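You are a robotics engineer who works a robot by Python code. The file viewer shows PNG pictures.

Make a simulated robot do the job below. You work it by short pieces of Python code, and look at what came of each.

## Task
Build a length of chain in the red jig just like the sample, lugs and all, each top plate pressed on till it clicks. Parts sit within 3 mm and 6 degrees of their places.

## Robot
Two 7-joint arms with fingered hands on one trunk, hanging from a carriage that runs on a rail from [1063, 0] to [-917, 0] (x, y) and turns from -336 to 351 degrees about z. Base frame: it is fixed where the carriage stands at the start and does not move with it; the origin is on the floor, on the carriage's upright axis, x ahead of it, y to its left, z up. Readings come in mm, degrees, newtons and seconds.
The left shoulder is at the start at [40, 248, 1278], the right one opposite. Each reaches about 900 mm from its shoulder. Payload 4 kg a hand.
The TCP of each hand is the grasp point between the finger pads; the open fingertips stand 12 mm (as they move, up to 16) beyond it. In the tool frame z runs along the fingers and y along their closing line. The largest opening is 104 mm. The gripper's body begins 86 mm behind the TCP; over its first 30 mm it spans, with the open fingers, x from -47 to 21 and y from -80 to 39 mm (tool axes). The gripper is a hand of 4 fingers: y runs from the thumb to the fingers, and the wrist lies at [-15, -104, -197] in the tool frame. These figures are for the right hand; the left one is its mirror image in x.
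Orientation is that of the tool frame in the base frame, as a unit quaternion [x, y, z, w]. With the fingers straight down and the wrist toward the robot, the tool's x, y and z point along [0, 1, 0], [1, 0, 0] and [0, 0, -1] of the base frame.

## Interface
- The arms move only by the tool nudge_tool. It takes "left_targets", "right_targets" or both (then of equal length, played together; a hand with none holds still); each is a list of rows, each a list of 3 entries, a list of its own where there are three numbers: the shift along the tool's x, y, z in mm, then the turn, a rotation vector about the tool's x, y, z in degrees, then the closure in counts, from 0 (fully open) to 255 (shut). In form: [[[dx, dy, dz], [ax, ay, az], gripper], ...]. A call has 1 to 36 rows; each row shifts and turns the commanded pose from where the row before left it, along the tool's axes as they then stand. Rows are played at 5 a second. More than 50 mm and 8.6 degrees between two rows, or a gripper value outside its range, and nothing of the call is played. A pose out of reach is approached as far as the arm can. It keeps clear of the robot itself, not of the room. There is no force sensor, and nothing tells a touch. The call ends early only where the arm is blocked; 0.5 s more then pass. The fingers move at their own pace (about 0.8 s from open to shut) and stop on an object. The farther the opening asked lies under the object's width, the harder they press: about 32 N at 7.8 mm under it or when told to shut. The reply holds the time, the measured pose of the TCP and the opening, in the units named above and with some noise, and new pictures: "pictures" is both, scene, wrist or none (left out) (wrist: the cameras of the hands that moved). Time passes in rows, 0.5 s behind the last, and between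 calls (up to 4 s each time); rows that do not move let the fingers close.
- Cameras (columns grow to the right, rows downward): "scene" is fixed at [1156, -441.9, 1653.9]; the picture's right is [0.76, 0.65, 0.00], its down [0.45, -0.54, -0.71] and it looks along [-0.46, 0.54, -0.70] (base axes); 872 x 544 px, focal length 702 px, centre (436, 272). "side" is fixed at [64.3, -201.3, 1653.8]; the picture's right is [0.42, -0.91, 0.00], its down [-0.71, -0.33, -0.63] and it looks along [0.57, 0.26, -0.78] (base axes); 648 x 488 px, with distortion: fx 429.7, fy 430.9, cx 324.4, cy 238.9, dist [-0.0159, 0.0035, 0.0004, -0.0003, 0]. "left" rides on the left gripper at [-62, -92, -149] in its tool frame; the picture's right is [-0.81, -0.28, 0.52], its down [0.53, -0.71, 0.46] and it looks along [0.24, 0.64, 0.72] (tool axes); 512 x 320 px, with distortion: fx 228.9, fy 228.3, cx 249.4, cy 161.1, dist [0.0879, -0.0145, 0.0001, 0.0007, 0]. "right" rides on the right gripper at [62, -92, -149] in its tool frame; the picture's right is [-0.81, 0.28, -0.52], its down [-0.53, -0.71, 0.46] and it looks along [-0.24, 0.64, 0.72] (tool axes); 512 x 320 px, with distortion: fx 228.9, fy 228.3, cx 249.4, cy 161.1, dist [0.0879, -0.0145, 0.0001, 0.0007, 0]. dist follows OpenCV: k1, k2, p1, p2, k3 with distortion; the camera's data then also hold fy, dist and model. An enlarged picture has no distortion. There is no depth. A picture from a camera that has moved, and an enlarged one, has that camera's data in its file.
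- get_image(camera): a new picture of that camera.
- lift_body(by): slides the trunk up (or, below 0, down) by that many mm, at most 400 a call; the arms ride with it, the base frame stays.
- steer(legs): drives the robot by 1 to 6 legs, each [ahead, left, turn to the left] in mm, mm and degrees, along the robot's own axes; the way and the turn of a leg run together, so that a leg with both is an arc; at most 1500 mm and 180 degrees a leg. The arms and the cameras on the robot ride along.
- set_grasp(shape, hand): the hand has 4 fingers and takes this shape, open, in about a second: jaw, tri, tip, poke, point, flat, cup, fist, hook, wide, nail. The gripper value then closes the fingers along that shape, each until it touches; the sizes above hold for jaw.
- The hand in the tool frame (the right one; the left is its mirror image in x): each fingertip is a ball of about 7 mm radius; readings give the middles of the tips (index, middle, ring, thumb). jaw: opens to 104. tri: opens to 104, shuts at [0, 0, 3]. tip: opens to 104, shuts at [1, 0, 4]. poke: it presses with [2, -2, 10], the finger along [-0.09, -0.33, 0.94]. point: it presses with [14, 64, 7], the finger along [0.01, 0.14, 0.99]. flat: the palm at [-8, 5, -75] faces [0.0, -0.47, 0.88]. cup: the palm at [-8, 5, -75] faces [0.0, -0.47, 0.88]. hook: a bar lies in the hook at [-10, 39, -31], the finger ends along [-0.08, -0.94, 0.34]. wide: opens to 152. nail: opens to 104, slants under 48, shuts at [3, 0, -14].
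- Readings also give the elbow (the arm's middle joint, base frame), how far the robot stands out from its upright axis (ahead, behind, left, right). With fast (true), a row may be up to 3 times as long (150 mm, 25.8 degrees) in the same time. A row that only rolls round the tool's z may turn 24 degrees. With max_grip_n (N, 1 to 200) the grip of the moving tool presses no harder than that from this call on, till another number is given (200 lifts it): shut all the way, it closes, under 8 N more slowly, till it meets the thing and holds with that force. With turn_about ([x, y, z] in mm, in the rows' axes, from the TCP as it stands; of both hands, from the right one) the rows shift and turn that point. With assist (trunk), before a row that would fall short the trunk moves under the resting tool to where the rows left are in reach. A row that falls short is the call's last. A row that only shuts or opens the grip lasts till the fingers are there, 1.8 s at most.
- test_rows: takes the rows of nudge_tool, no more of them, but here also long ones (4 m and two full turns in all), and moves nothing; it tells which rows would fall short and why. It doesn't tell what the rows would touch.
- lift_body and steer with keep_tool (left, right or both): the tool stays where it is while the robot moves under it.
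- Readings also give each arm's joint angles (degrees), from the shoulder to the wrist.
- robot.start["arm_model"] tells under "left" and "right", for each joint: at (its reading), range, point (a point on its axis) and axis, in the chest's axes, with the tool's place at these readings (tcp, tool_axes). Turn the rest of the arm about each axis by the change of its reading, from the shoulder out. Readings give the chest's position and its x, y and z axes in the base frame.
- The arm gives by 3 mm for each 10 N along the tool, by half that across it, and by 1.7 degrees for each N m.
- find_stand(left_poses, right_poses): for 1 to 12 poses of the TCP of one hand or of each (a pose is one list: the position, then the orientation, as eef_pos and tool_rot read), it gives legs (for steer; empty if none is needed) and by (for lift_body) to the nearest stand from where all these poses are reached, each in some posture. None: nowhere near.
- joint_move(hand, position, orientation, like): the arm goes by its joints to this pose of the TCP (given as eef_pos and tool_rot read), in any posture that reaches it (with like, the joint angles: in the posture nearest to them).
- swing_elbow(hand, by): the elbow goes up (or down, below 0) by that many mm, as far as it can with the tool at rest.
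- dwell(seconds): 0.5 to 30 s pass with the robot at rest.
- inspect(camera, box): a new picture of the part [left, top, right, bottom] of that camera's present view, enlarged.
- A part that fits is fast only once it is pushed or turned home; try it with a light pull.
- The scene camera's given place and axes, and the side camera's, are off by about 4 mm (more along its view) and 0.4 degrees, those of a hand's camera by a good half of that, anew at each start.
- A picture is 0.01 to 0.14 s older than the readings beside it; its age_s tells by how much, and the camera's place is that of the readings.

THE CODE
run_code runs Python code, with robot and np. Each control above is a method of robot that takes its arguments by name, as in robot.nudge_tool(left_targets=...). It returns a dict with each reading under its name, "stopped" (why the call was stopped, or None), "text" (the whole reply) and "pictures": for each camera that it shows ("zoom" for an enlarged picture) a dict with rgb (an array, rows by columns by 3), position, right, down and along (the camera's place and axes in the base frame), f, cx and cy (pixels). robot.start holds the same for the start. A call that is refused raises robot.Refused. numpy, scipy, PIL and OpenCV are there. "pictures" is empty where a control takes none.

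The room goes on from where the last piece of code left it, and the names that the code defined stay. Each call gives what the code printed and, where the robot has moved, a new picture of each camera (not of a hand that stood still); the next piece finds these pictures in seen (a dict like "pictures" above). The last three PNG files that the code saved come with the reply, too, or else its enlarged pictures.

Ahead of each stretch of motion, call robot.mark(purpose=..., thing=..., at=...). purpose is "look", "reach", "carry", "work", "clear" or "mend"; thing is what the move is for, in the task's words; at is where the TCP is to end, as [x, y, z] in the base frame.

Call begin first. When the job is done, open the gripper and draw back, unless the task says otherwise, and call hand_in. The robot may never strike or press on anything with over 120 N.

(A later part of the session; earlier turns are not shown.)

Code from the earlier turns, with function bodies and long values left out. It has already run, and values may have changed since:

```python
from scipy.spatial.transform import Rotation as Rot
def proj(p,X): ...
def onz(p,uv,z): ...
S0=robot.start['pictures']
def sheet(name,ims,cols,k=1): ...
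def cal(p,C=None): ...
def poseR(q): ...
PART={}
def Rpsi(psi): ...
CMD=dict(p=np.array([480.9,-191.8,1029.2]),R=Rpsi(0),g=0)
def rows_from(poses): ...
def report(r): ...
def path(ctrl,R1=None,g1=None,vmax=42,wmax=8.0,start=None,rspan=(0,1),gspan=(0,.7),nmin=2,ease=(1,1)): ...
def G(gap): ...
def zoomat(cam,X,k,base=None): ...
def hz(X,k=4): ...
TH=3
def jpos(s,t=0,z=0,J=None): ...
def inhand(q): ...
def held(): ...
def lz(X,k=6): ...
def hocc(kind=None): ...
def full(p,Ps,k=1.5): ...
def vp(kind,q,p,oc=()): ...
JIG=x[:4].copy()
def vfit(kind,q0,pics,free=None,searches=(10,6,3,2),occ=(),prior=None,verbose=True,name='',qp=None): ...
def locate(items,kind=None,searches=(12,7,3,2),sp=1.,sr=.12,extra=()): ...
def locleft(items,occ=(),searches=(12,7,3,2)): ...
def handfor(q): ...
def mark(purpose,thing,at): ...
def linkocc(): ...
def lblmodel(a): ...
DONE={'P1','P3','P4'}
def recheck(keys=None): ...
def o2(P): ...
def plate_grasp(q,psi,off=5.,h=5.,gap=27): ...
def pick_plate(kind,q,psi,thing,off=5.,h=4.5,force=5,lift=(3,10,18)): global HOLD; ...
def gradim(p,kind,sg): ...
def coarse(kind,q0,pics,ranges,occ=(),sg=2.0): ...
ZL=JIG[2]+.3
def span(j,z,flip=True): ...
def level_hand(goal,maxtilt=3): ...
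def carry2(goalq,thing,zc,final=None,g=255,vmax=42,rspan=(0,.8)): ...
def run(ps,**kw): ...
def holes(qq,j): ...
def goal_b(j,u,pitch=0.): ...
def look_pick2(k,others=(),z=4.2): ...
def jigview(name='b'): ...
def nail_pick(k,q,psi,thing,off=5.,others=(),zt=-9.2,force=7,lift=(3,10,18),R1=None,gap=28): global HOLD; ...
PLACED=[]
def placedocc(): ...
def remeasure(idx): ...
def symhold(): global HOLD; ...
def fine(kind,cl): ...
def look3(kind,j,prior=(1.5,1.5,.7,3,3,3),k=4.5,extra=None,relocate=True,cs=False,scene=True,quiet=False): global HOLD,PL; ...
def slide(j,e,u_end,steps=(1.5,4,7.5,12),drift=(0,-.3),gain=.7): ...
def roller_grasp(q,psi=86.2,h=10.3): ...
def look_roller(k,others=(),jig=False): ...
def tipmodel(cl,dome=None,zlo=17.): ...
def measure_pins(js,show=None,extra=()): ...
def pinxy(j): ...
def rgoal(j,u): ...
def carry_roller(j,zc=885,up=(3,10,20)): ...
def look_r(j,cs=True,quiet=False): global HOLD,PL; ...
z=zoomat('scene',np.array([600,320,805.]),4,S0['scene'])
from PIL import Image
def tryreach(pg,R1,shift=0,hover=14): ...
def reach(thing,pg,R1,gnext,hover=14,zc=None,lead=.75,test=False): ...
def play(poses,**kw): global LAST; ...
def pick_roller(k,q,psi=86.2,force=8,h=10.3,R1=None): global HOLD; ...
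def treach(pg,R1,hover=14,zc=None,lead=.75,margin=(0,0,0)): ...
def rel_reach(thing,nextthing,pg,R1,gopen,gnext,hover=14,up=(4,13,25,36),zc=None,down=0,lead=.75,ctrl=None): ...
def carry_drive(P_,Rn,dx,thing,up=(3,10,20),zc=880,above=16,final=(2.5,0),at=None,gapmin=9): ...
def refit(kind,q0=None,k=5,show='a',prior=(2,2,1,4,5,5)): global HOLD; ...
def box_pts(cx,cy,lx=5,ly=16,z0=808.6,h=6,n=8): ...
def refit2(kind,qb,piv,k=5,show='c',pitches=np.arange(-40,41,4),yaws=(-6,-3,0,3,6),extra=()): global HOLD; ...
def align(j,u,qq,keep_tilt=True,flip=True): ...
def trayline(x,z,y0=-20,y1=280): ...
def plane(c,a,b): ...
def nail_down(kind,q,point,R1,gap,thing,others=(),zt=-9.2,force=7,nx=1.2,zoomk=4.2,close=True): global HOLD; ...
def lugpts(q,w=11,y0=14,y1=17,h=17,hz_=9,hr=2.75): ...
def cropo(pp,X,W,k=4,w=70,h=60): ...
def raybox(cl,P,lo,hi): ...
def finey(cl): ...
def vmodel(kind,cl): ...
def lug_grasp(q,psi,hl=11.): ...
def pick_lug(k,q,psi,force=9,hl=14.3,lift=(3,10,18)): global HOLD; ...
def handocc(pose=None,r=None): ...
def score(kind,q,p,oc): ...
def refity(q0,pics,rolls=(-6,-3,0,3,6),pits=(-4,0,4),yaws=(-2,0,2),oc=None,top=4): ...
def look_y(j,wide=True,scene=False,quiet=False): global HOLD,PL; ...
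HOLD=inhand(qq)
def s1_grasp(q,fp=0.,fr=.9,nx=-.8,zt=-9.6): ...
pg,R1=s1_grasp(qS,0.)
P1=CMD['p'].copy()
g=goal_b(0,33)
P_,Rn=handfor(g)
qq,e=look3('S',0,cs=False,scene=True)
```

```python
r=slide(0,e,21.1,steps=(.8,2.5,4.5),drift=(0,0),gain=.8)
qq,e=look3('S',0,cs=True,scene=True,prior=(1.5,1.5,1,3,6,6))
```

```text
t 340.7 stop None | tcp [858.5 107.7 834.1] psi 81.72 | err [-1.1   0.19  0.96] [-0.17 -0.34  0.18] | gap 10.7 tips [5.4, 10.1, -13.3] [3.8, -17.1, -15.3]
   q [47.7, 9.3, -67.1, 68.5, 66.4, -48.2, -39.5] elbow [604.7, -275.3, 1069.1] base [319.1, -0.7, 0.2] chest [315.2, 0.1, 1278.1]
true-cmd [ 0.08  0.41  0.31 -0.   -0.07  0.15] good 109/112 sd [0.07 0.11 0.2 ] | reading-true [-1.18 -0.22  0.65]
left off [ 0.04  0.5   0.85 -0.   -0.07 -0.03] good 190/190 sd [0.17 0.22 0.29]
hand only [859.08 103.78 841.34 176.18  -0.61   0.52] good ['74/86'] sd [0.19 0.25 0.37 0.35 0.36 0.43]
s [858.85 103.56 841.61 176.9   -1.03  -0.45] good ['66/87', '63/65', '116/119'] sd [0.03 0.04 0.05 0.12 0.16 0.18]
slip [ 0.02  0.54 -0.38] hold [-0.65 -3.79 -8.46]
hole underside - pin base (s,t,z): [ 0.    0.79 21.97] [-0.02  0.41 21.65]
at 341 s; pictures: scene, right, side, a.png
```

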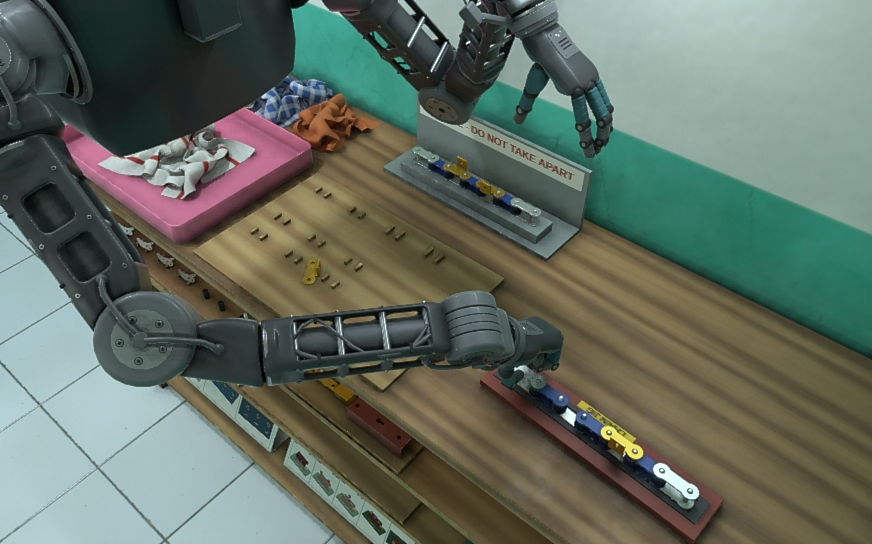

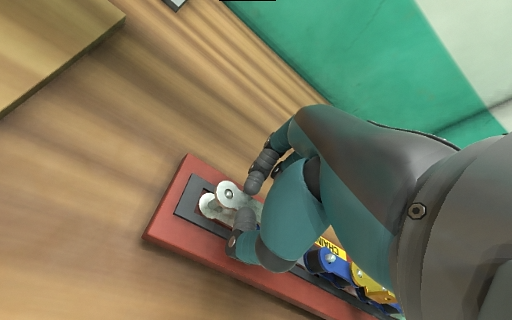

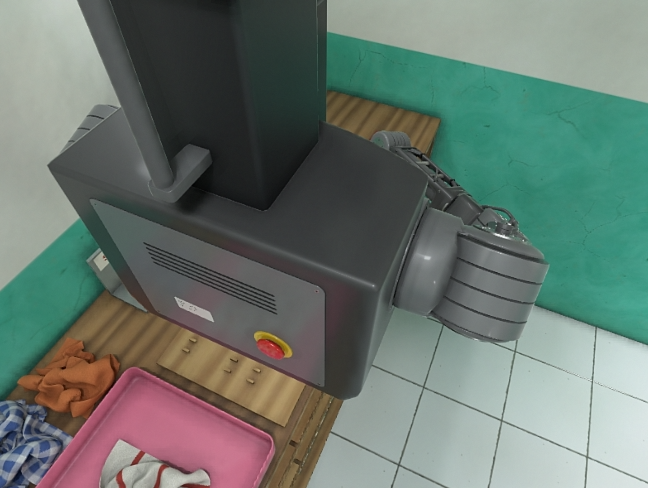

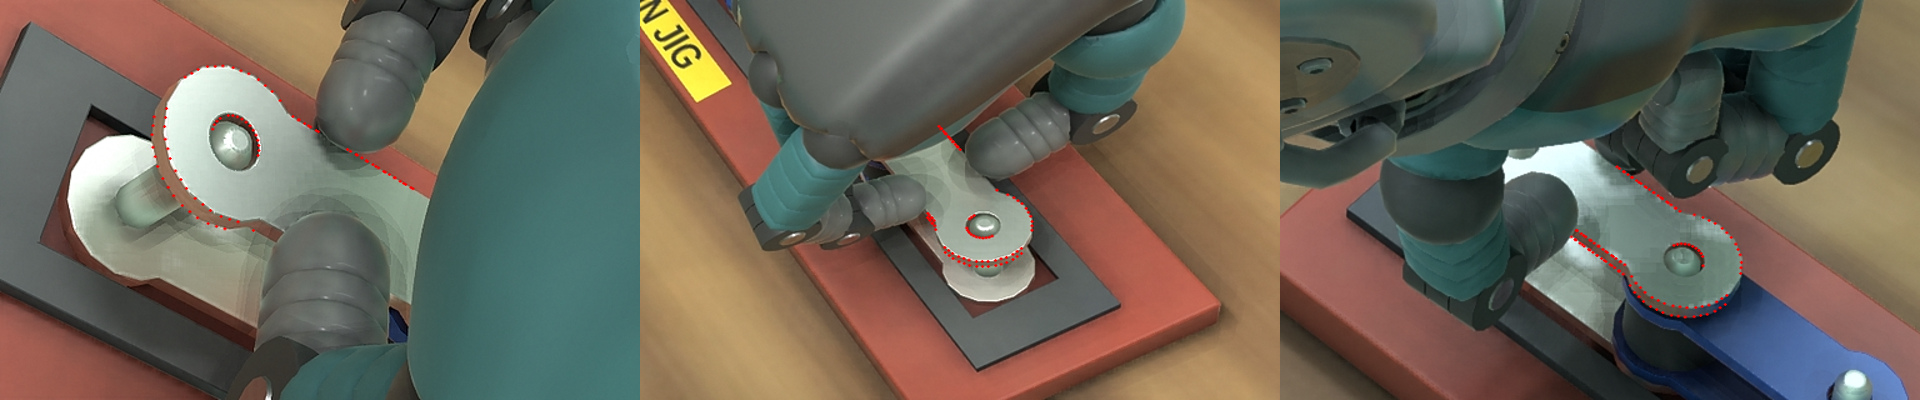

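```python
PLACED.append(('S',span(0,24.3)))
recheck(['Y1'])
PSI=PART['Y1'][3]+90
pg,R1=lug_grasp(PART['Y1'],PSI,14.3)
r=rel_reach('top plate','top plate with lug',pg,R1,G(28),G(17),hover=18,zc=880,up=(4,13,24,30),down=.6)
p=hz(PART['Y1'][:3]+[3,3,5],4.2)
q1=coarse('y',np.r_[PART['Y1'],0,0],[p],{0:(4,.4),1:(4,.4)},handocc());CMD['p']=CMD['p']+PART['Y1'][:3]-q1[:3]
locate([('y',PART['Y1'],p)],sp=1.5,searches=(5,3,2))
q=vfit('y',PART['Y1'],[p],free=[0,1,2,3],occ=handocc(),searches=(4,2),prior=[3,3,.3,3]);print(q-PART['Y1'])
sheet('a',[full(p,[vp('y',q,p,handocc())],1.8)],1)
zs=zoomat('scene',jpos(-80)+[0,0,15],6,S0['scene']);Image.fromarray(zs['rgb']).save('b.png')
```

```text
Y1 [-0.13  0.06  0.    0.01] 1.00 | 
t 342.1 stop None | tcp [858.8 107.1 832.8] psi 81.72 | err [-0.88 -0.82 -0.05] [-0.17 -0.27  0.03] | gap 28.0 tips [1.6, 22.1, -13.8] [2.3, -21.6, -15.1]
   q [47.6, 9.3, -67.1, 68.3, 66.5, -48.1, -39.7] elbow [602.3, -272.4, 1066.3] base [319.1, -0.7, 0.2] chest [315.1, 0.2, 1278.1]
t 345.7 stop None | tcp [457.1  70.9 828.1] psi 37.54 | err [-0.57  0.73 -1.53] [-0.2  -0.16 -0.22] | gap 17.6 tips [2.7, 16.5, -14.2] [2.9, -17.1, -14.6]
   q [4.5, 24.1, -88.7, 128.1, -24.1, -80.9, 51.2] elbow [379.4, -354.1, 968.8] base [319.1, -0.7, 0.2] chest [315.1, 0.1, 1278.0]
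true-cmd [ 0.13  0.01 -0.25  0.01 -0.   -0.01] good 144/171 sd [0.09 0.03 0.18] | reading-true [-0.42  0.35 -0.51]
y [443.68  62.6  811.55 -52.12] good ['150/171'] sd [0.07 0.02 0.13 0.1 ]
[ 0.01 -0.01  0.02  0.13]
at 346 s; pictures: scene, right, side, a.png, b.png
```

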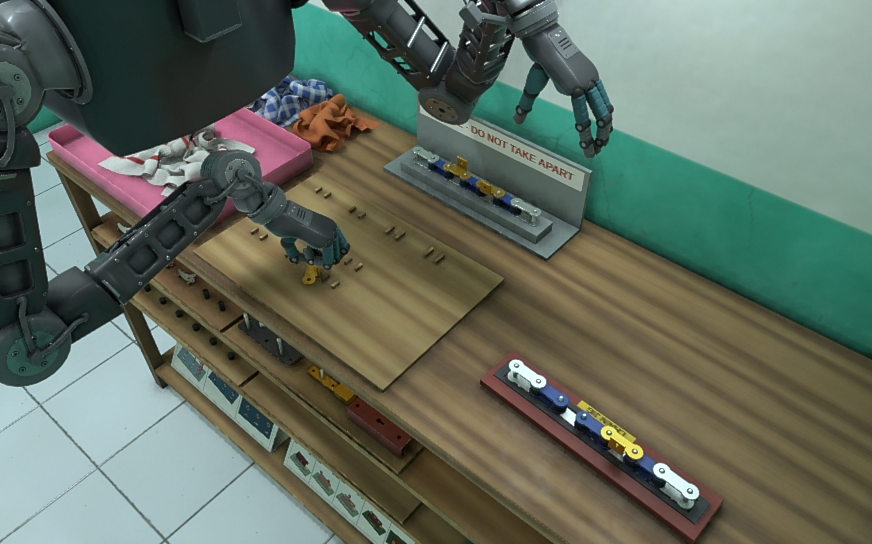

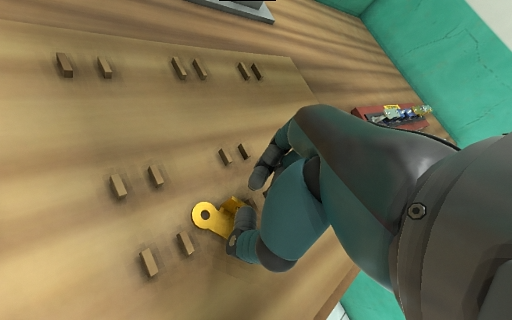

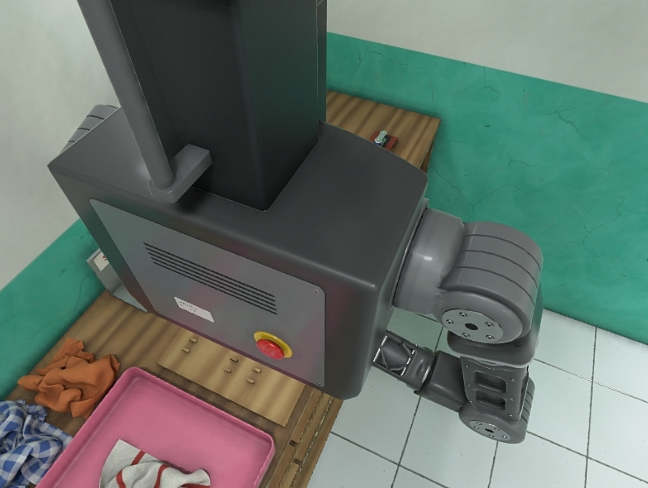

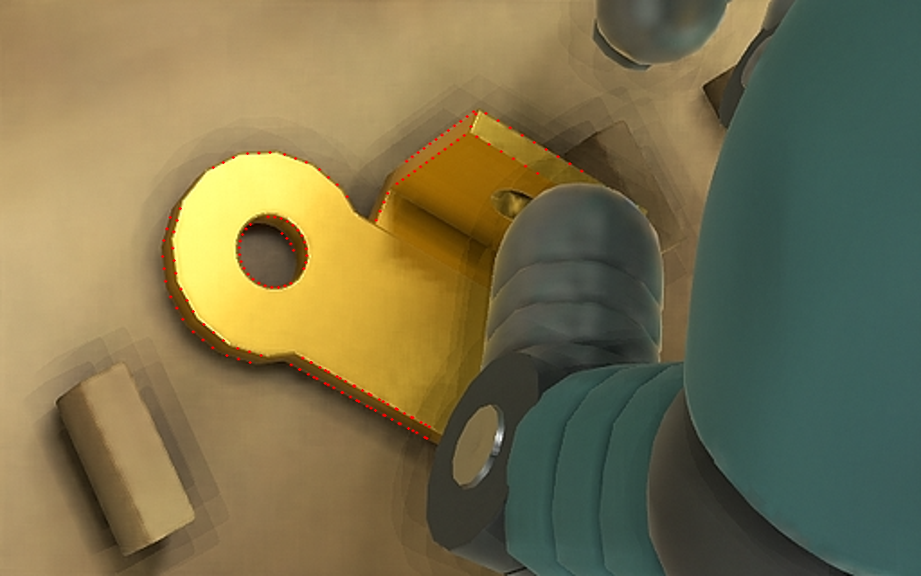

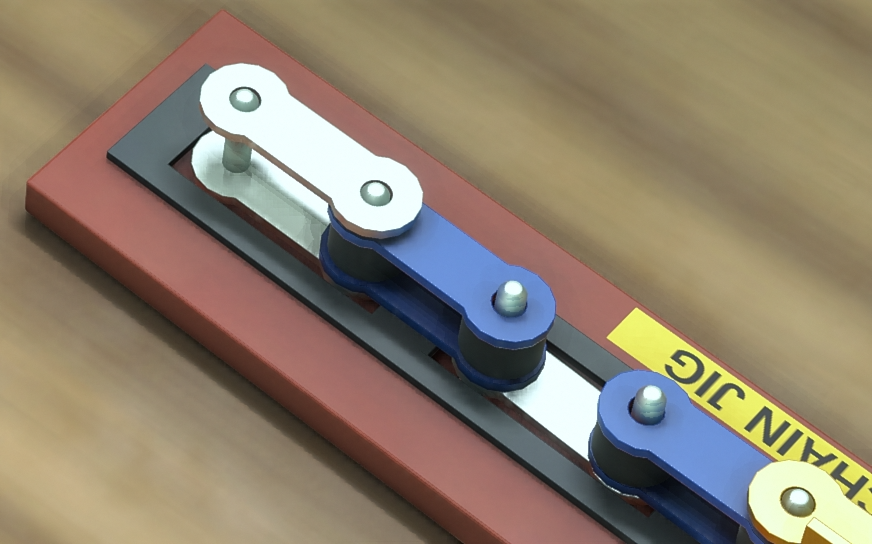

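```python
ZLO=20.5;measure_pins([2,3])
qq=pick_lug('Y1',q,q[3]+90)
p=hz(held()[:3]+[0,0,4],5);qq=refity(held(),[p],rolls=(-3,0,3));HOLD=inhand(qq);print(HOLD[0])
sheet('b',[full(p,[vp('y',qq,p,handocc())],1.7)],1)
```

```text
2 [-0.09 -0.03] 3 [ 0.   -0.01] | in jig: [[0.47, 0.61], [0.41, -0.63]]
t 348.5 stop None | tcp [457.4  70.8 811.7] psi 37.79 | err [-0.27  0.61  0.05] [-0.36 -0.21 -0.09] | gap 0.0 tips [3.8, 4.1, -14.5] [1.7, -10.2, -16.0]
   q [4.2, 24.5, -88.7, 125.7, -24.5, -78.4, 52.2] elbow [380.0, -356.3, 970.2] base [319.1, -0.7, 0.2] chest [315.1, 0.2, 1277.9]
[[3.8, 4.1, -14.5], [-8.2, -4.5, -51.6], [-25.1, -7.6, -60.0], [1.7, -10.2, -16.0]]
y [443.22  59.53 812.5  -46.1   -6.27   0.15] good ['119/142'] sd [0.11 0.03 0.19 0.15 0.24 0.24]
hold [  0.46 -17.95  -0.85]
lug point in tool [  2.11  -2.06 -13.48]
t 349.6 stop None | tcp [456.9  71.7 829.7] psi 37.79 | err [-0.77  1.51  0.05] [-0.36 -0.21 -0.09] | gap 0.0 tips [4.2, 3.8, -12.3] [2.8, -9.4, -14.5]
   q [4.0, 24.1, -88.4, 128.3, -24.2, -81.0, 50.7] elbow [380.6, -354.5, 971.2] base [319.1, -0.7, 0.2] chest [315.1, 0.2, 1277.9]
y [443.05  59.36 830.66 -46.44  -6.85  -0.16] good ['113/140'] sd [0.1  0.03 0.17 0.15 0.25 0.22]
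hold [  0.43 -18.19  -1.  ]
[(np.float64(0.77), [443.1, 59.4, 830.6, -46.4, -6.9, -0.1]), (np.float64(0.76), [443.0, 59.4, 830.7, -46.3, -7.0, -0.1]), (np.float64(0.75), [443.0, 59.4, 830.7, -46.4, -7.0, -0.1]), (np.float64(0.75), [443.0, 59.4, 830.7, -46.4, -7.0, -0.2])]
[  0.42 -18.17  -0.96]
at 350 s; pictures: scene, right, side, a.png, b.png
```

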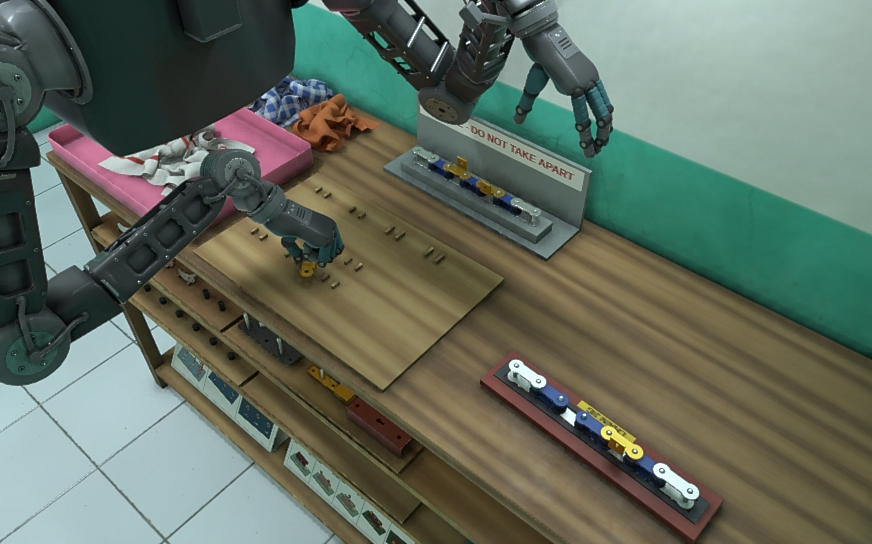

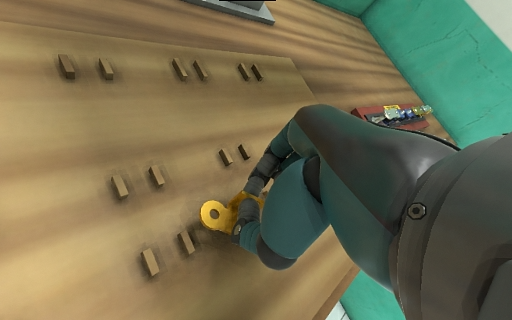

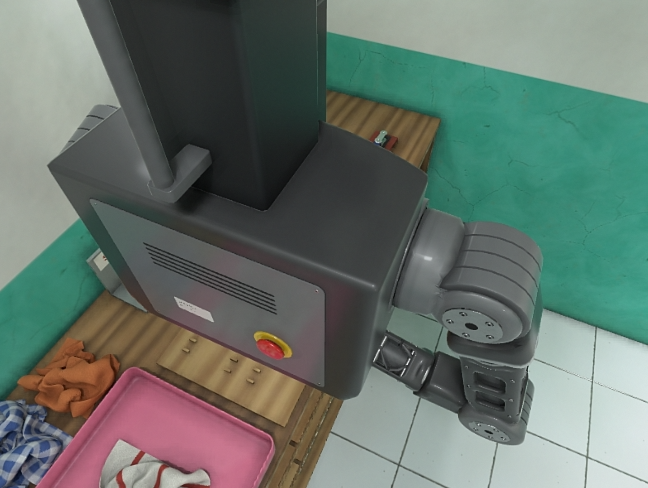

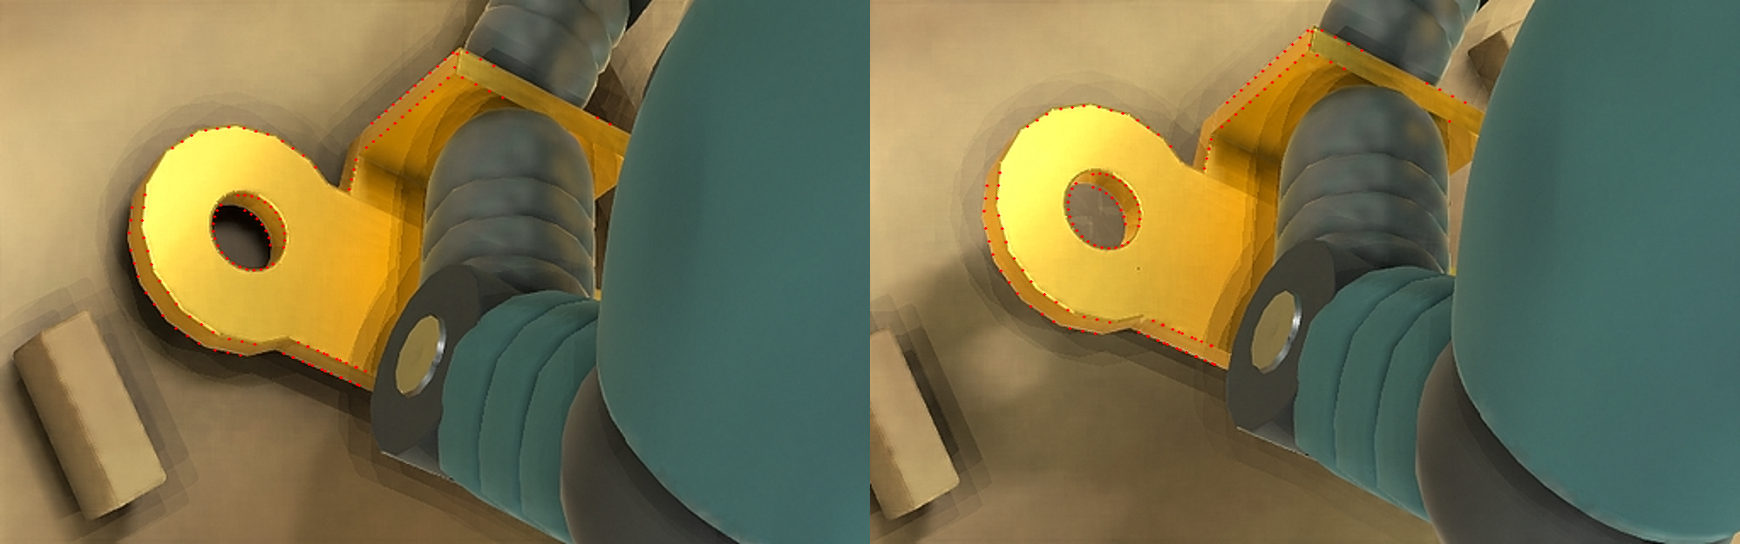

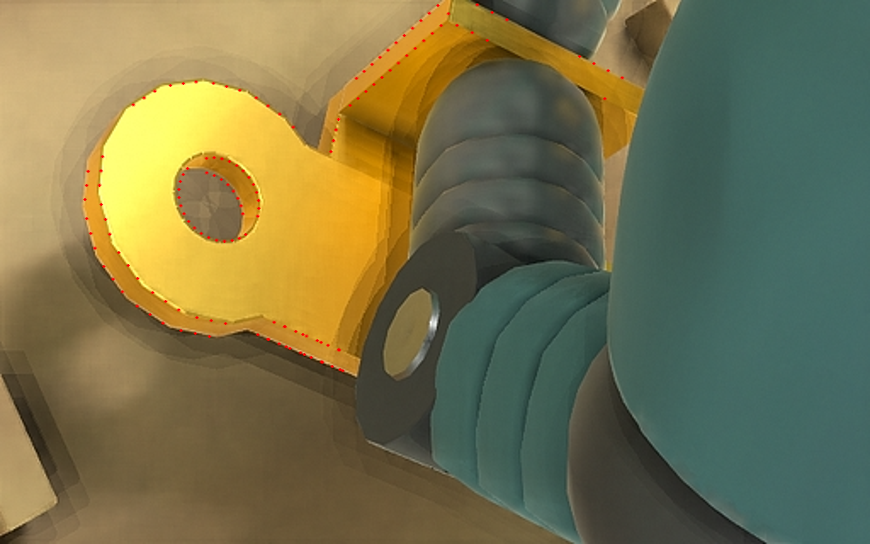

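```python
g=span(2,32.5+3,flip=False);print(g)
P_,Rn=handfor(g)
r=carry_drive(P_,Rn,135,'top plate with lug',up=(),zc=880,above=18,at=P_-[0,0,11],gapmin=-1)
qq,e=look_y(2)
```

```text
[939.    97.49 852.3   -5.54   0.     0.  ]
t 352.4 stop None | tcp [807.8 114.9 873.1] psi 78.57 | err [-0.16 -0.31  1.59] [-0.05 -0.1  -0.12] | gap 0.0 tips [4.2, 3.8, -12.3] [2.8, -9.4, -14.5]
   q [50.0, 15.9, -72.0, 82.7, 68.4, -48.4, -23.8] elbow [607.5, -307.1, 1081.5] base [319.1, -0.7, 0.2] chest [315.0, 0.3, 1278.3]
t 354.0 stop None | tcp [941.8 114.7 873.3] psi 78.24 | err [ 0.   -0.25  0.9 ] [-0.17 -0.19 -0.47] | gap 0.0 tips [4.2, 3.8, -12.3] [2.8, -9.4, -14.5]
   q [49.9, 16.0, -72.1, 82.8, 68.3, -48.3, -23.7] elbow [741.5, -308.1, 1078.6] base [451.9, -3.5, 0.1] chest [449.7, 1.5, 1278.2]
t 355.2 stop None | tcp [942.7 114.7 854.5] psi 78.24 | err [-0.26 -0.51  0.99] [-0.17 -0.19 -0.47] | gap 0.0 tips [4.2, 3.8, -12.3] [2.8, -9.4, -14.5]
   q [48.7, 15.2, -72.4, 80.3, 68.5, -46.7, -25.9] elbow [738.4, -301.8, 1070.7] base [452.4, -3.5, 0.1] chest [449.8, 1.5, 1278.2]
true-cmd [-0.01 -0.15  0.16  0.01  0.12 -0.32] good 111/111 sd [0.45 0.13 0.36] | reading-true [-0.12 -0.11  0.34]
left off [ 0.83 -0.9   0.35 -0.05 -0.04  0.05] good 101/101 sd [0.22 0.21 0.32]
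[(np.float64(0.62), [938.3, 96.7, 853.1, -6.1, -0.6, 0.5]), (np.float64(0.61), [938.3, 96.7, 853.1, -6.1, -0.7, 0.4]), (np.float64(0.59), [938.4, 96.8, 852.9, -6.0, -0.4, 0.4]), (np.float64(0.59), [938.4, 96.8, 852.9, -6.0, -0.5, 0.4])]
y [938.38  96.63 853.41  -5.83   0.01   0.26] good ['72/143', '107/154'] sd [0.03 0.03 0.05 0.09 0.12 0.14]
slip [ 0.28 -0.49 -0.51] hold [  0.7  -18.65  -1.48]
hole underside - pin base (s,t,z): [-0.59 -0.8  33.71] [-0.56 -1.   33.53]
at 355 s; pictures: scene, right, left, side, a.png
```

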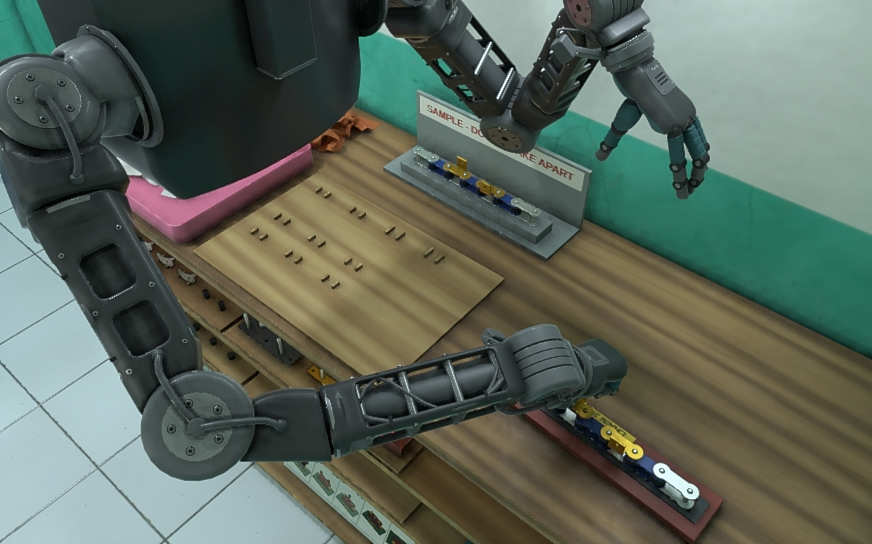

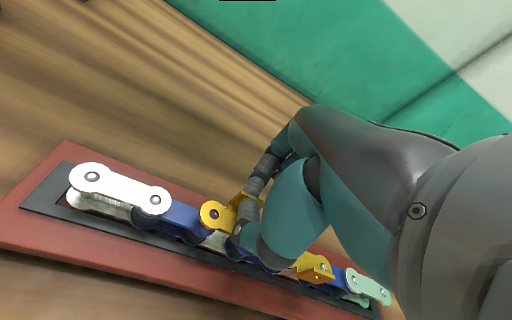

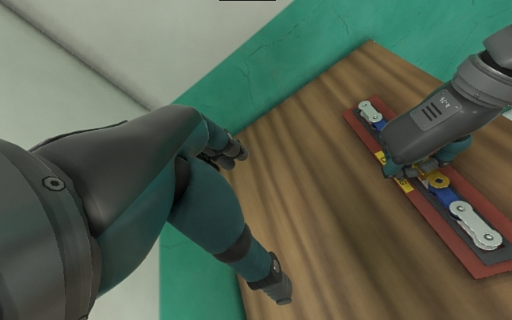

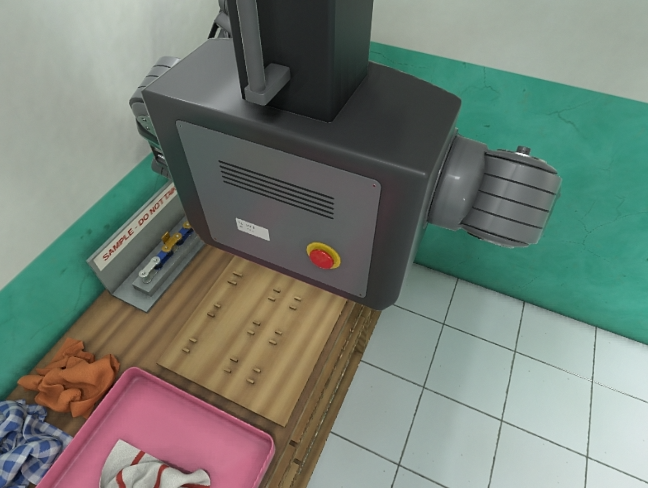

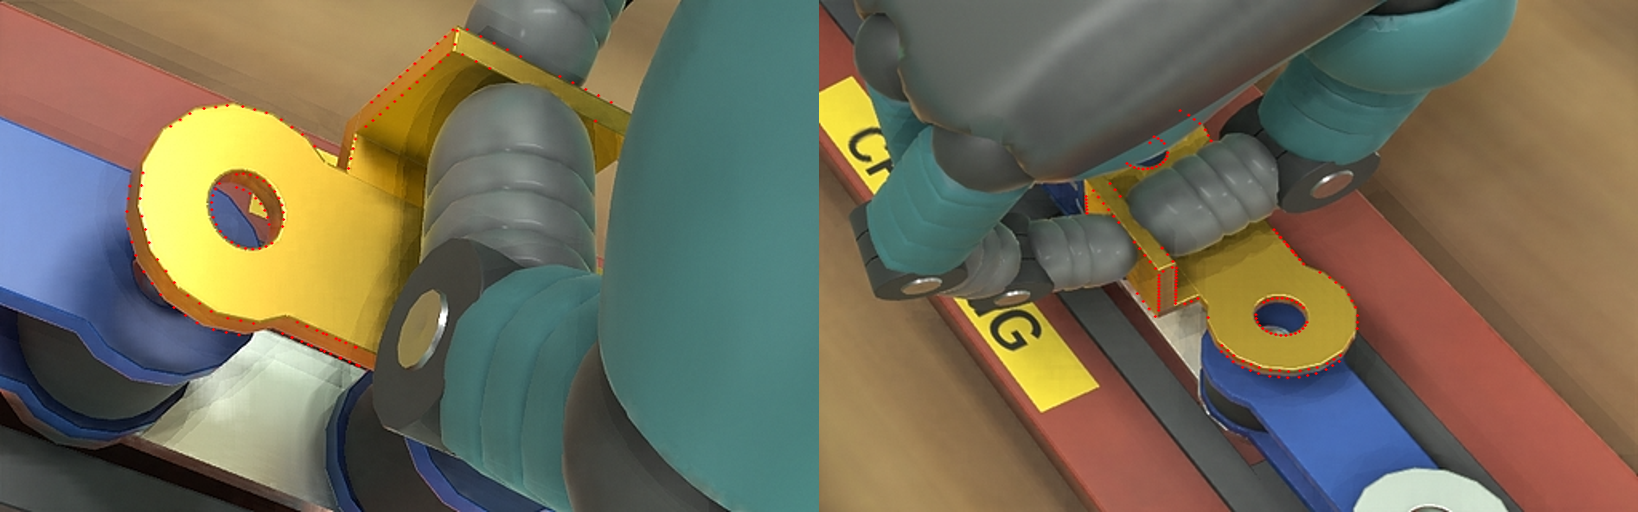

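```python
def look_y2(j):
    global HOLD
    s=-120+40*j;ex=linkocc()+placedocc()
    J1=[hz(jpos(s-15,0),3.5),hz(jpos(s-70,5),3.5),hz(jpos(s+110,5),3.5),hz(jpos(-160,0),3)]
    locate([('J',JIG,p) for p in J1],'Y',extra=ex,sp=1.5)
    L1=[lz(held()[:3]+[-8,0,0],5),lz(jpos(-150),4),lz(jpos(150),5)]
    locleft([('J',JIG,p) for p in L1],hocc('Y')+ex)
    q0=held();p=hz(q0[:3]+[-5,0,4],4.8);zs=zoomat('scene',q0[:3]+[15,0,0],6,S0['scene']);oc=handocc()
    if q0[2]-ZL<27.5: oc=oc+[(pinxy(i),pinxy(i)+[0,0,23],4.2) for i in range(8)]
    qq=vfit('y',q0,[p,L1[0],zs],occ=oc,prior=(1.5,1.5,1,3,4,4),searches=(6,4,3,2))
    old=HOLD[0];HOLD=inhand(qq);print('slip',HOLD[0]-old)
    sheet('a',[full(p,[vp('y',qq,p,oc)],1.25),full(L1[0],[vp('y',qq,L1[0],oc)],1.25),cropo(zs,qq[:3]+[15,0,0],[vp('y',qq,zs,oc)],2,160,100)],3)
    return qq,holes(qq,j)
qq,e=look_y2(2)
```

```text
true-cmd [ 0.3  -0.03  0.    0.    0.01 -0.03] good 155/156 sd [0.08 0.1  0.27] | reading-true [-0.42 -0.08  0.34]
left off [ 0.91 -0.89  0.37 -0.05 -0.02  0.04] good 179/179 sd [0.18 0.2  0.21]
y [938.62  96.62 853.58  -5.83   0.18  -0.06] good ['75/144', '149/155', '73/108'] sd [0.02 0.02 0.03 0.07 0.1  0.1 ]
slip [ 0.06  0.03 -0.16]
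hole underside - pin base (s,t,z): [-0.34 -0.78 33.77] [-0.31 -0.98 33.81]
at 355 s; pictures: a.png
```

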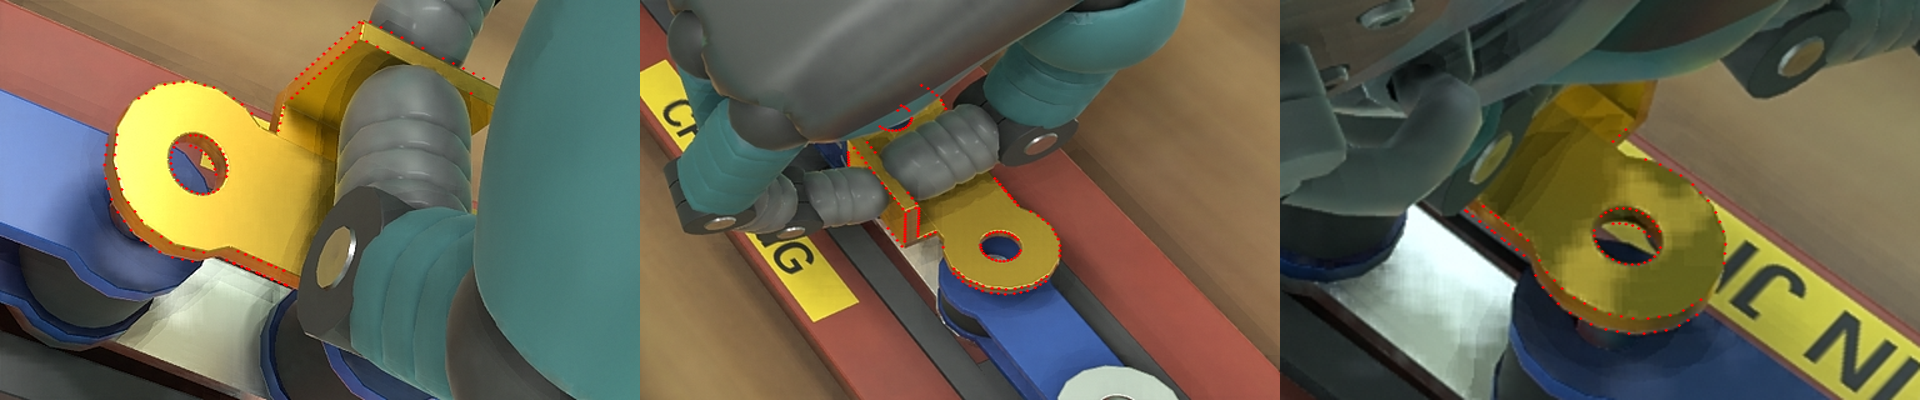

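```python
r=slide(2,e,21.1,steps=(2.5,5.5,8,10),drift=(0,-.2),gain=.85)
qq,e=look_y2(2)
```

```text
t 356.5 stop None | tcp [943.1 114.7 842.6] psi 78.24 | err [-0.33 -0.61  1.12] [-0.18 -0.31 -0.12] | gap 0.0 tips [4.2, 3.8, -12.3] [2.8, -9.4, -14.5]
   q [47.9, 14.5, -72.6, 78.4, 68.8, -45.7, -27.5] elbow [739.8, -299.7, 1068.2] base [452.4, -3.5, 0.1] chest [449.8, 1.5, 1278.2]
true-cmd [ 0.15  0.13  0.02 -0.   -0.01  0.01] good 124/124 sd [0.09 0.11 0.27] | reading-true [-0.48 -0.74  1.1 ]
left off [ 0.84 -0.84  0.35 -0.05 -0.02  0.04] good 182/182 sd [0.18 0.2  0.21]
y [939.16  97.25 841.09  -5.71  -0.25   0.07] good ['63/111', '103/111', '63/76'] sd [0.02 0.02 0.04 0.08 0.11 0.12]
slip [-0.09  0.01 -0.17]
hole underside - pin base (s,t,z): [ 0.16 -0.18 21.32] [ 0.19 -0.3  21.27]
at 356 s; pictures: scene, right, side, a.png
```

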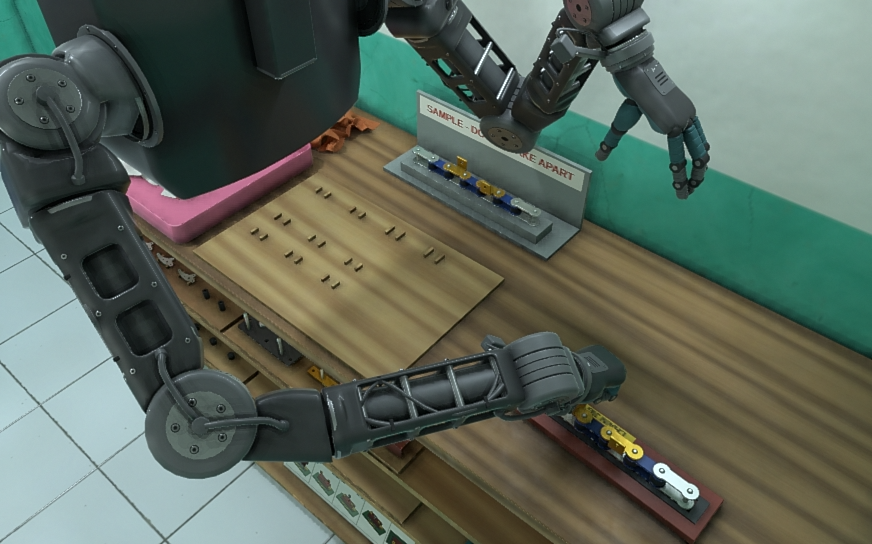

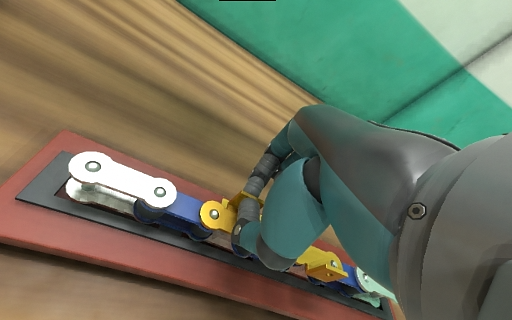

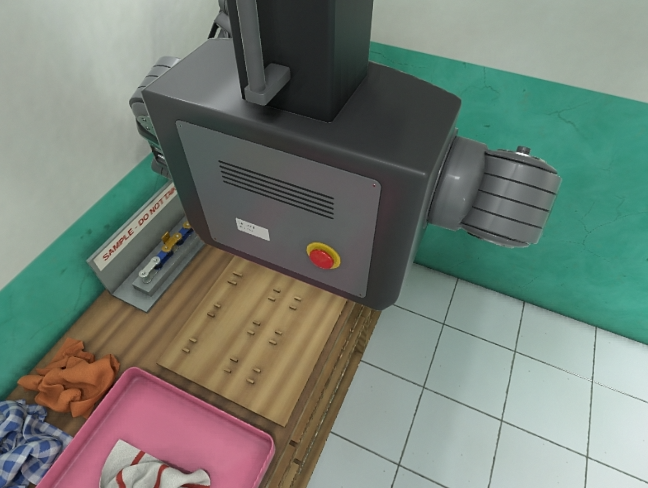

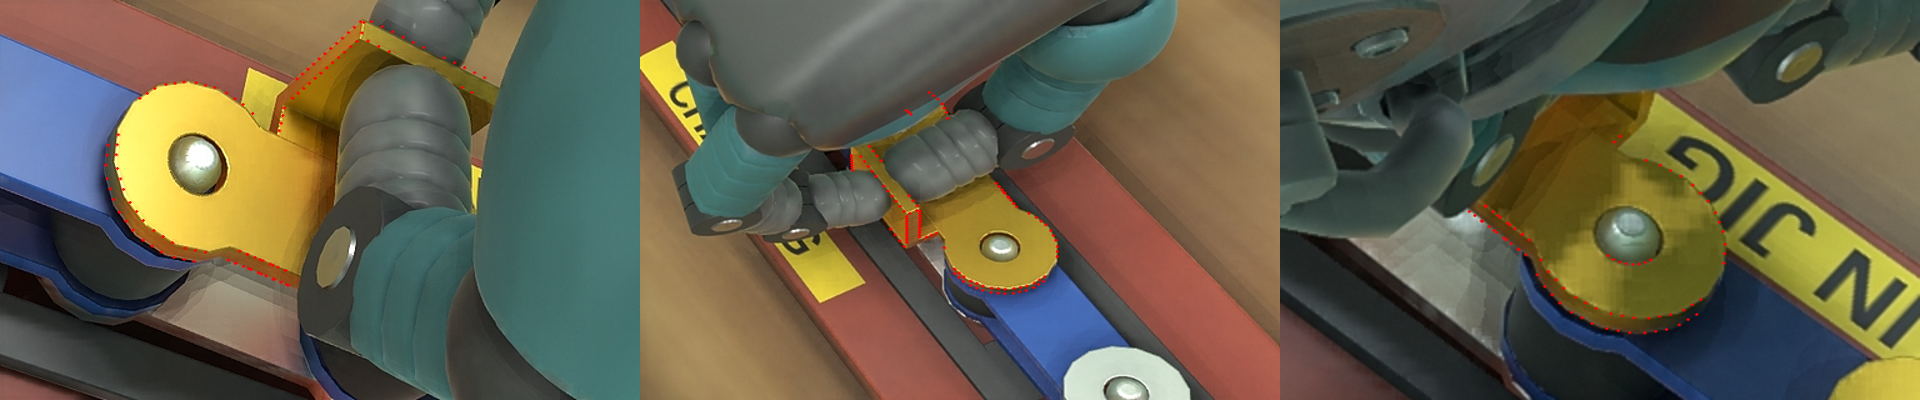

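```python
PLACED.append(('Y',span(2,24.3,flip=False)))
POKE=np.array([2.,-2,10]);RP=Rpsi(28)
def press_pose(k,u,ds=0.,dt=0.,R=None):
    R=RP if R is None else R;c=span(2*k,u)[:3]+poseR(JIG)@[ds,dt,0];return c-R@POKE
p0=CMD['p'].copy();R0=CMD['R']
for psi in(20,28,40):
    ps=path([p0+[0,0,45],press_pose(0,70,R=Rpsi(psi))],Rpsi(psi))
    for k in range(4): ps+=[(press_pose(k,u,R=Rpsi(psi)),Rpsi(psi),0) for u in(60,24,5,60)]
    print(psi,robot.test_rows(right_targets=rows_from(ps))['text'][:200])
W=press_pose(0,62)
a=[(p0,R0,G(17))];u=[(p0+[0,0,z],R0,G(17)) for z in(4,13,24)]
b=path([p0+[0,0,45],np.r_[W[:2],W[2]+4],W],RP,G(17),start=u[-1],ease=(0,1),rspan=(.05,1))
mark('clear','top plate with lug',p0+[0,0,24]);play(a)
mark('reach','top plate',press_pose(0,24.3));r=run(u+b)
r=robot.set_grasp(shape='poke',hand='right');LAST=r;CMD['g']=0;report(r);print(r['right_fingertips'])
```

```text
20 every row is in reach
right fingertips at the last pose, as now bent (base frame): [[1102.0, 90.0, 901.0], [1100.0, 76.0, 946.0], [1104.0, 60.0, 954.0], [1090.0, 83.0, 903.0]]
28 every row is in reach
right fingertips at the last pose, as now bent (base frame): [[1102.0, 90.0, 901.0], [1101.0, 77.0, 946.0], [1107.0, 61.0, 954.0], [1090.0, 82.0, 903.0]]
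40 every row is in reach
right fingertips at the last pose, as now bent (base frame): [[1101.0, 91.0, 901.0], [1103.0, 78.0, 946.0], [1112.0, 63.0, 954.0], [1091.0, 81.0, 903.0]]
t 357.8 stop None | tcp [943.4 114.5 842.5] psi 78.24 | err [-0.18 -0.94  1.  ] [-0.18 -0.31 -0.13] | gap 18.2 tips [2.8, 17.1, -13.0] [1.9, -17.9, -14.2]
   q [47.9, 14.5, -72.6, 78.4, 68.8, -45.7, -27.5] elbow [739.8, -299.7, 1068.2] base [452.4, -3.5, 0.1] chest [449.8, 1.5, 1278.2]
t 360.5 stop None | tcp [861.3 102.6 889.3] psi 27.84 | err [-0.2   0.42  0.5 ] [-0.02 -0.26 -0.16] | gap 18.0 tips [2.8, 17.1, -13.0] [1.9, -17.9, -14.2]
   q [36.0, 13.7, -71.8, 107.8, 11.0, -79.8, 49.7] elbow [685.5, -295.9, 1022.5] base [452.4, -3.5, 0.1] chest [449.8, 1.5, 1278.2]
t 362.1 stop None | tcp [861.2 102.5 889.1] psi 27.90 | err [-0.3   0.32  0.3 ] [-0.02 -0.26 -0.1 ] | gap 0.0 tips [2.4, 6.0, 4.9] [10.7, 0.8, -37.9]
   q [36.0, 13.8, -71.8, 107.8, 11.0, -79.7, 49.7] elbow [685.5, -295.9, 1022.5] base [452.4, -3.5, 0.1] chest [449.8, 1.5, 1278.2]
[[2.4, 6.0, 4.9], [-9.0, -2.9, -40.7], [-24.8, -7.4, -52.1], [10.7, 0.8, -37.9]]
at 362 s; pictures: scene, right, side
```

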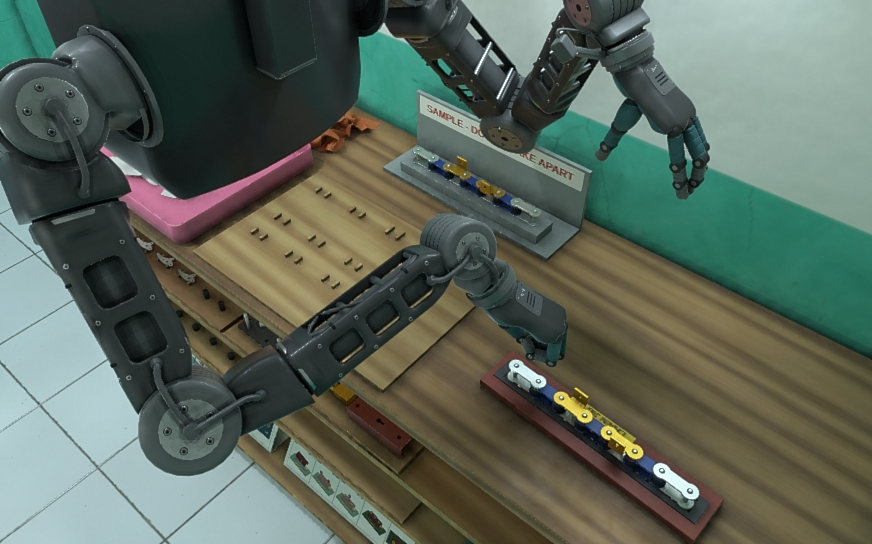

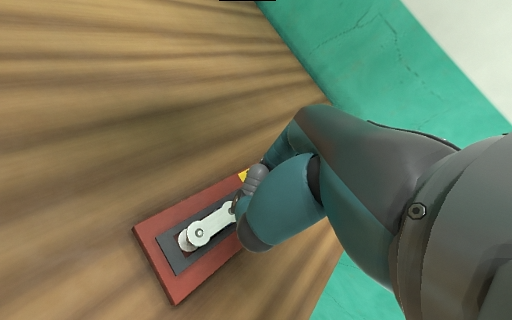

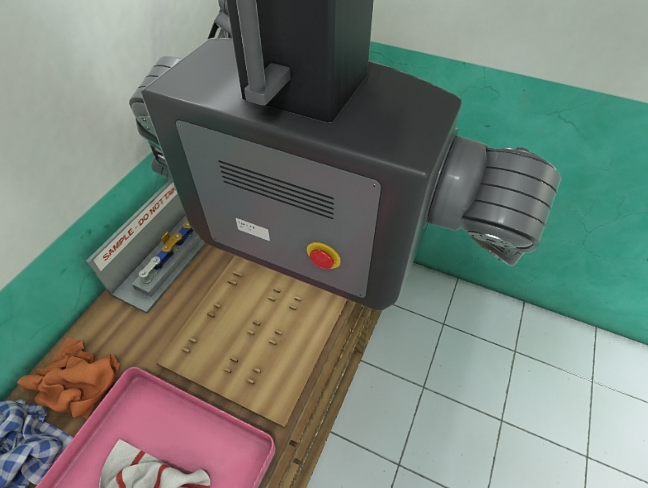

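```python
TOP={0:('s',span(0,24.3)),1:('y',span(2,24.3,False)),2:('y',span(4,24.3)),3:('s',span(6,24.3))}
TH0=TH
def top_heights(ks=range(4),show='a',right=False,quiet=False,occ=None):
    global TH
    TH=2.5
    ex=linkocc()+placedocc();oc0=occ if occ is not None else []
    L1=[lz(jpos(-150),4),lz(jpos(0),4),lz(jpos(150),5)]
    locleft([('J',JIG,p) for p in L1],oc0+ex)
    ims=[];out={}
    for k in ks:
        kd,q0=TOP[k];zs=zoomat('scene',q0[:3],6,S0['scene']);pl=lz(q0[:3],6);pics=[zs,pl]
        oc=oc0+[(pinxy(i)+[0,0,22],pinxy(i)+[0,0,23.5],4.) for i in(2*k,2*k+1)]
        q=vfit(kd,q0,pics,occ=oc,prior=(1,1,2,2,2,2),searches=(5,3,2),verbose=not quiet);out[k]=q
        hs=sorted([q[:3]+poseR(q)@[x,0,0] for x in(-20,20)],key=lambda v:v[0]);print(k,'top above link at the two pins: %.2f %.2f'%(hs[0][2]-ZL,hs[1][2]-ZL),'roll %.1f'%q[4])
        ims+=[cropo(zs,q[:3],[vp(kd,q,zs,oc)],1.5,160,125),full(pl,[vp(kd,q,pl,oc)],375/320)]
    TH=TH0
    if show: sheet(show,ims,4)
    return out
H0=top_heights()
pl=lz(CMD['p']+[0,0,0],4);zs=zoomat('scene',CMD['p'],6,S0['scene']);ph=hz(CMD['p']+CMD['R']@[2,3,0],4)
tipW=CMD['p']+CMD['R']@np.array(LAST['right_fingertips'][0])
def ball(pp,c,r=7.2):
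    C=cal(pp)['position'];d=(c-C)/np.linalg.norm(c-C);e1=np.cross(d,[0,0,1.]);e1/=np.linalg.norm(e1);e2=np.cross(d,e1);a=np.linspace(0,6.28,30)
    return c+r*(np.outer(np.cos(a),e1)+np.outer(np.sin(a),e2))
sheet('b',[full(pl,[ball(pl,tipW)],1.25),full(ph,[ball(ph,tipW)],1.25),cropo(zs,tipW,[ball(zs,tipW)],2,160,100)],3)
```

```text
left off [ 0.85 -0.89  0.28 -0.05 -0.03  0.04] good 298/299 sd [0.19 0.2  0.2 ]
s [858.58 104.16 840.54 176.38  -0.43  -0.08] good ['201/219', '133/169'] sd [0.03 0.01 0.02 0.06 0.15 0.09]
0 top above link at the two pins: 23.77 23.72 roll -0.4
y [938.86  98.05 840.07  -5.98  -0.24   0.28] good ['177/236', '121/190'] sd [0.02 0.02 0.03 0.07 0.08 0.1 ]
1 top above link at the two pins: 23.37 23.18 roll -0.2
y [1017.81   92.71  839.83  176.31   -0.34    0.18] good ['154/193', '134/172'] sd [0.02 0.02 0.03 0.06 0.07 0.08]
2 top above link at the two pins: 22.98 23.10 roll -0.3
s [1098.05   87.46  840.13  175.66   -0.57   -0.09] good ['185/207', '82/135'] sd [0.03 0.02 0.03 0.08 0.15 0.11]
3 top above link at the two pins: 23.37 23.30 roll -0.6
at 362 s; pictures: b.png
```

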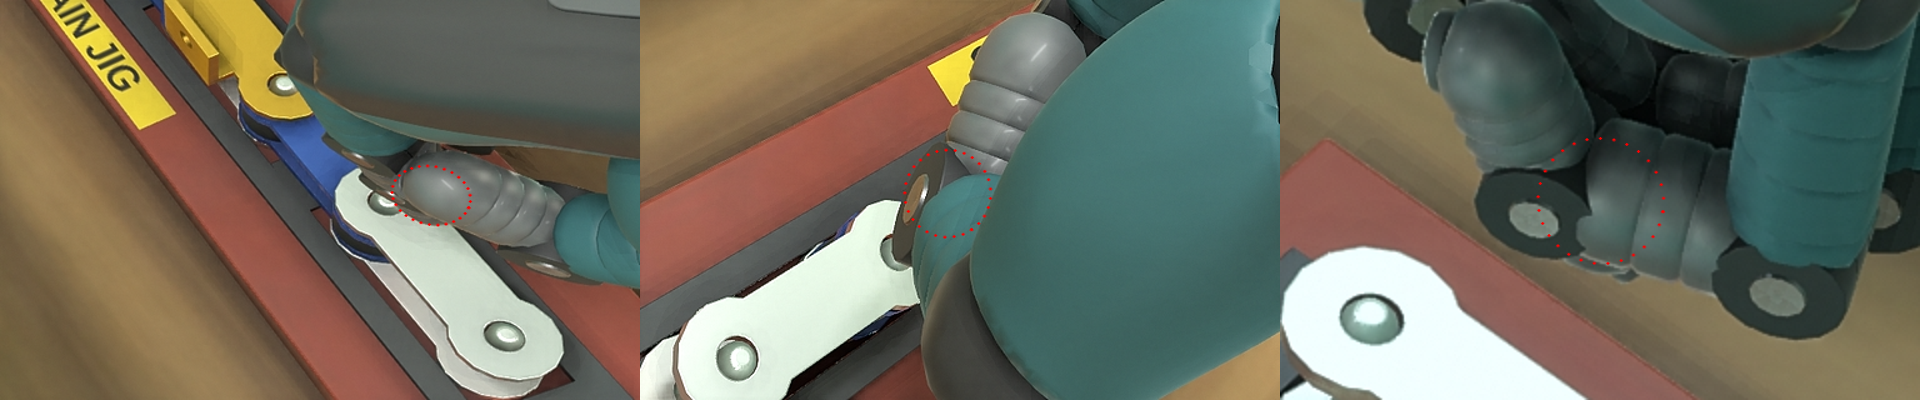

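```python
SM0=onz(cal(z),(668,168),852.5);print(SM0)
def scrop(X,w=110,h=80,k=3.5,cam='scene'):
    zs=zoomat(cam,X,6,S0[cam]);uv=proj(cal(zs),X)[0];d=np.linalg.norm(X-cal(zs)['position'])/1000
    im=Image.fromarray(zs['rgb']).crop([int(uv[0]-w/d),int(uv[1]-h/d),int(uv[0]+w/d),int(uv[1]+h/d)]).resize((int(2*w*k),int(2*h*k)),Image.BICUBIC);return im
def grid(name,ims,n):
    w,h=ims[0].size;S=Image.new('RGB',(w*n,h*((len(ims)+n-1)//n)))
    for i,im in enumerate(ims): S.paste(im,(w*(i%n),h*(i//n)))
    S.save(name+'.png')
grid('a',[scrop(SM0+[-20,0,-8],170,130,2.2),scrop(SM0+[-100,0,-5],170,130,2.2),scrop(span(6,16)[:3],170,130,2.2),scrop(span(4,19)[:3],170,130,2.2)],2)
```

```text
[668.14 397.3  852.5 ]
at 362 s; pictures: a.png
```

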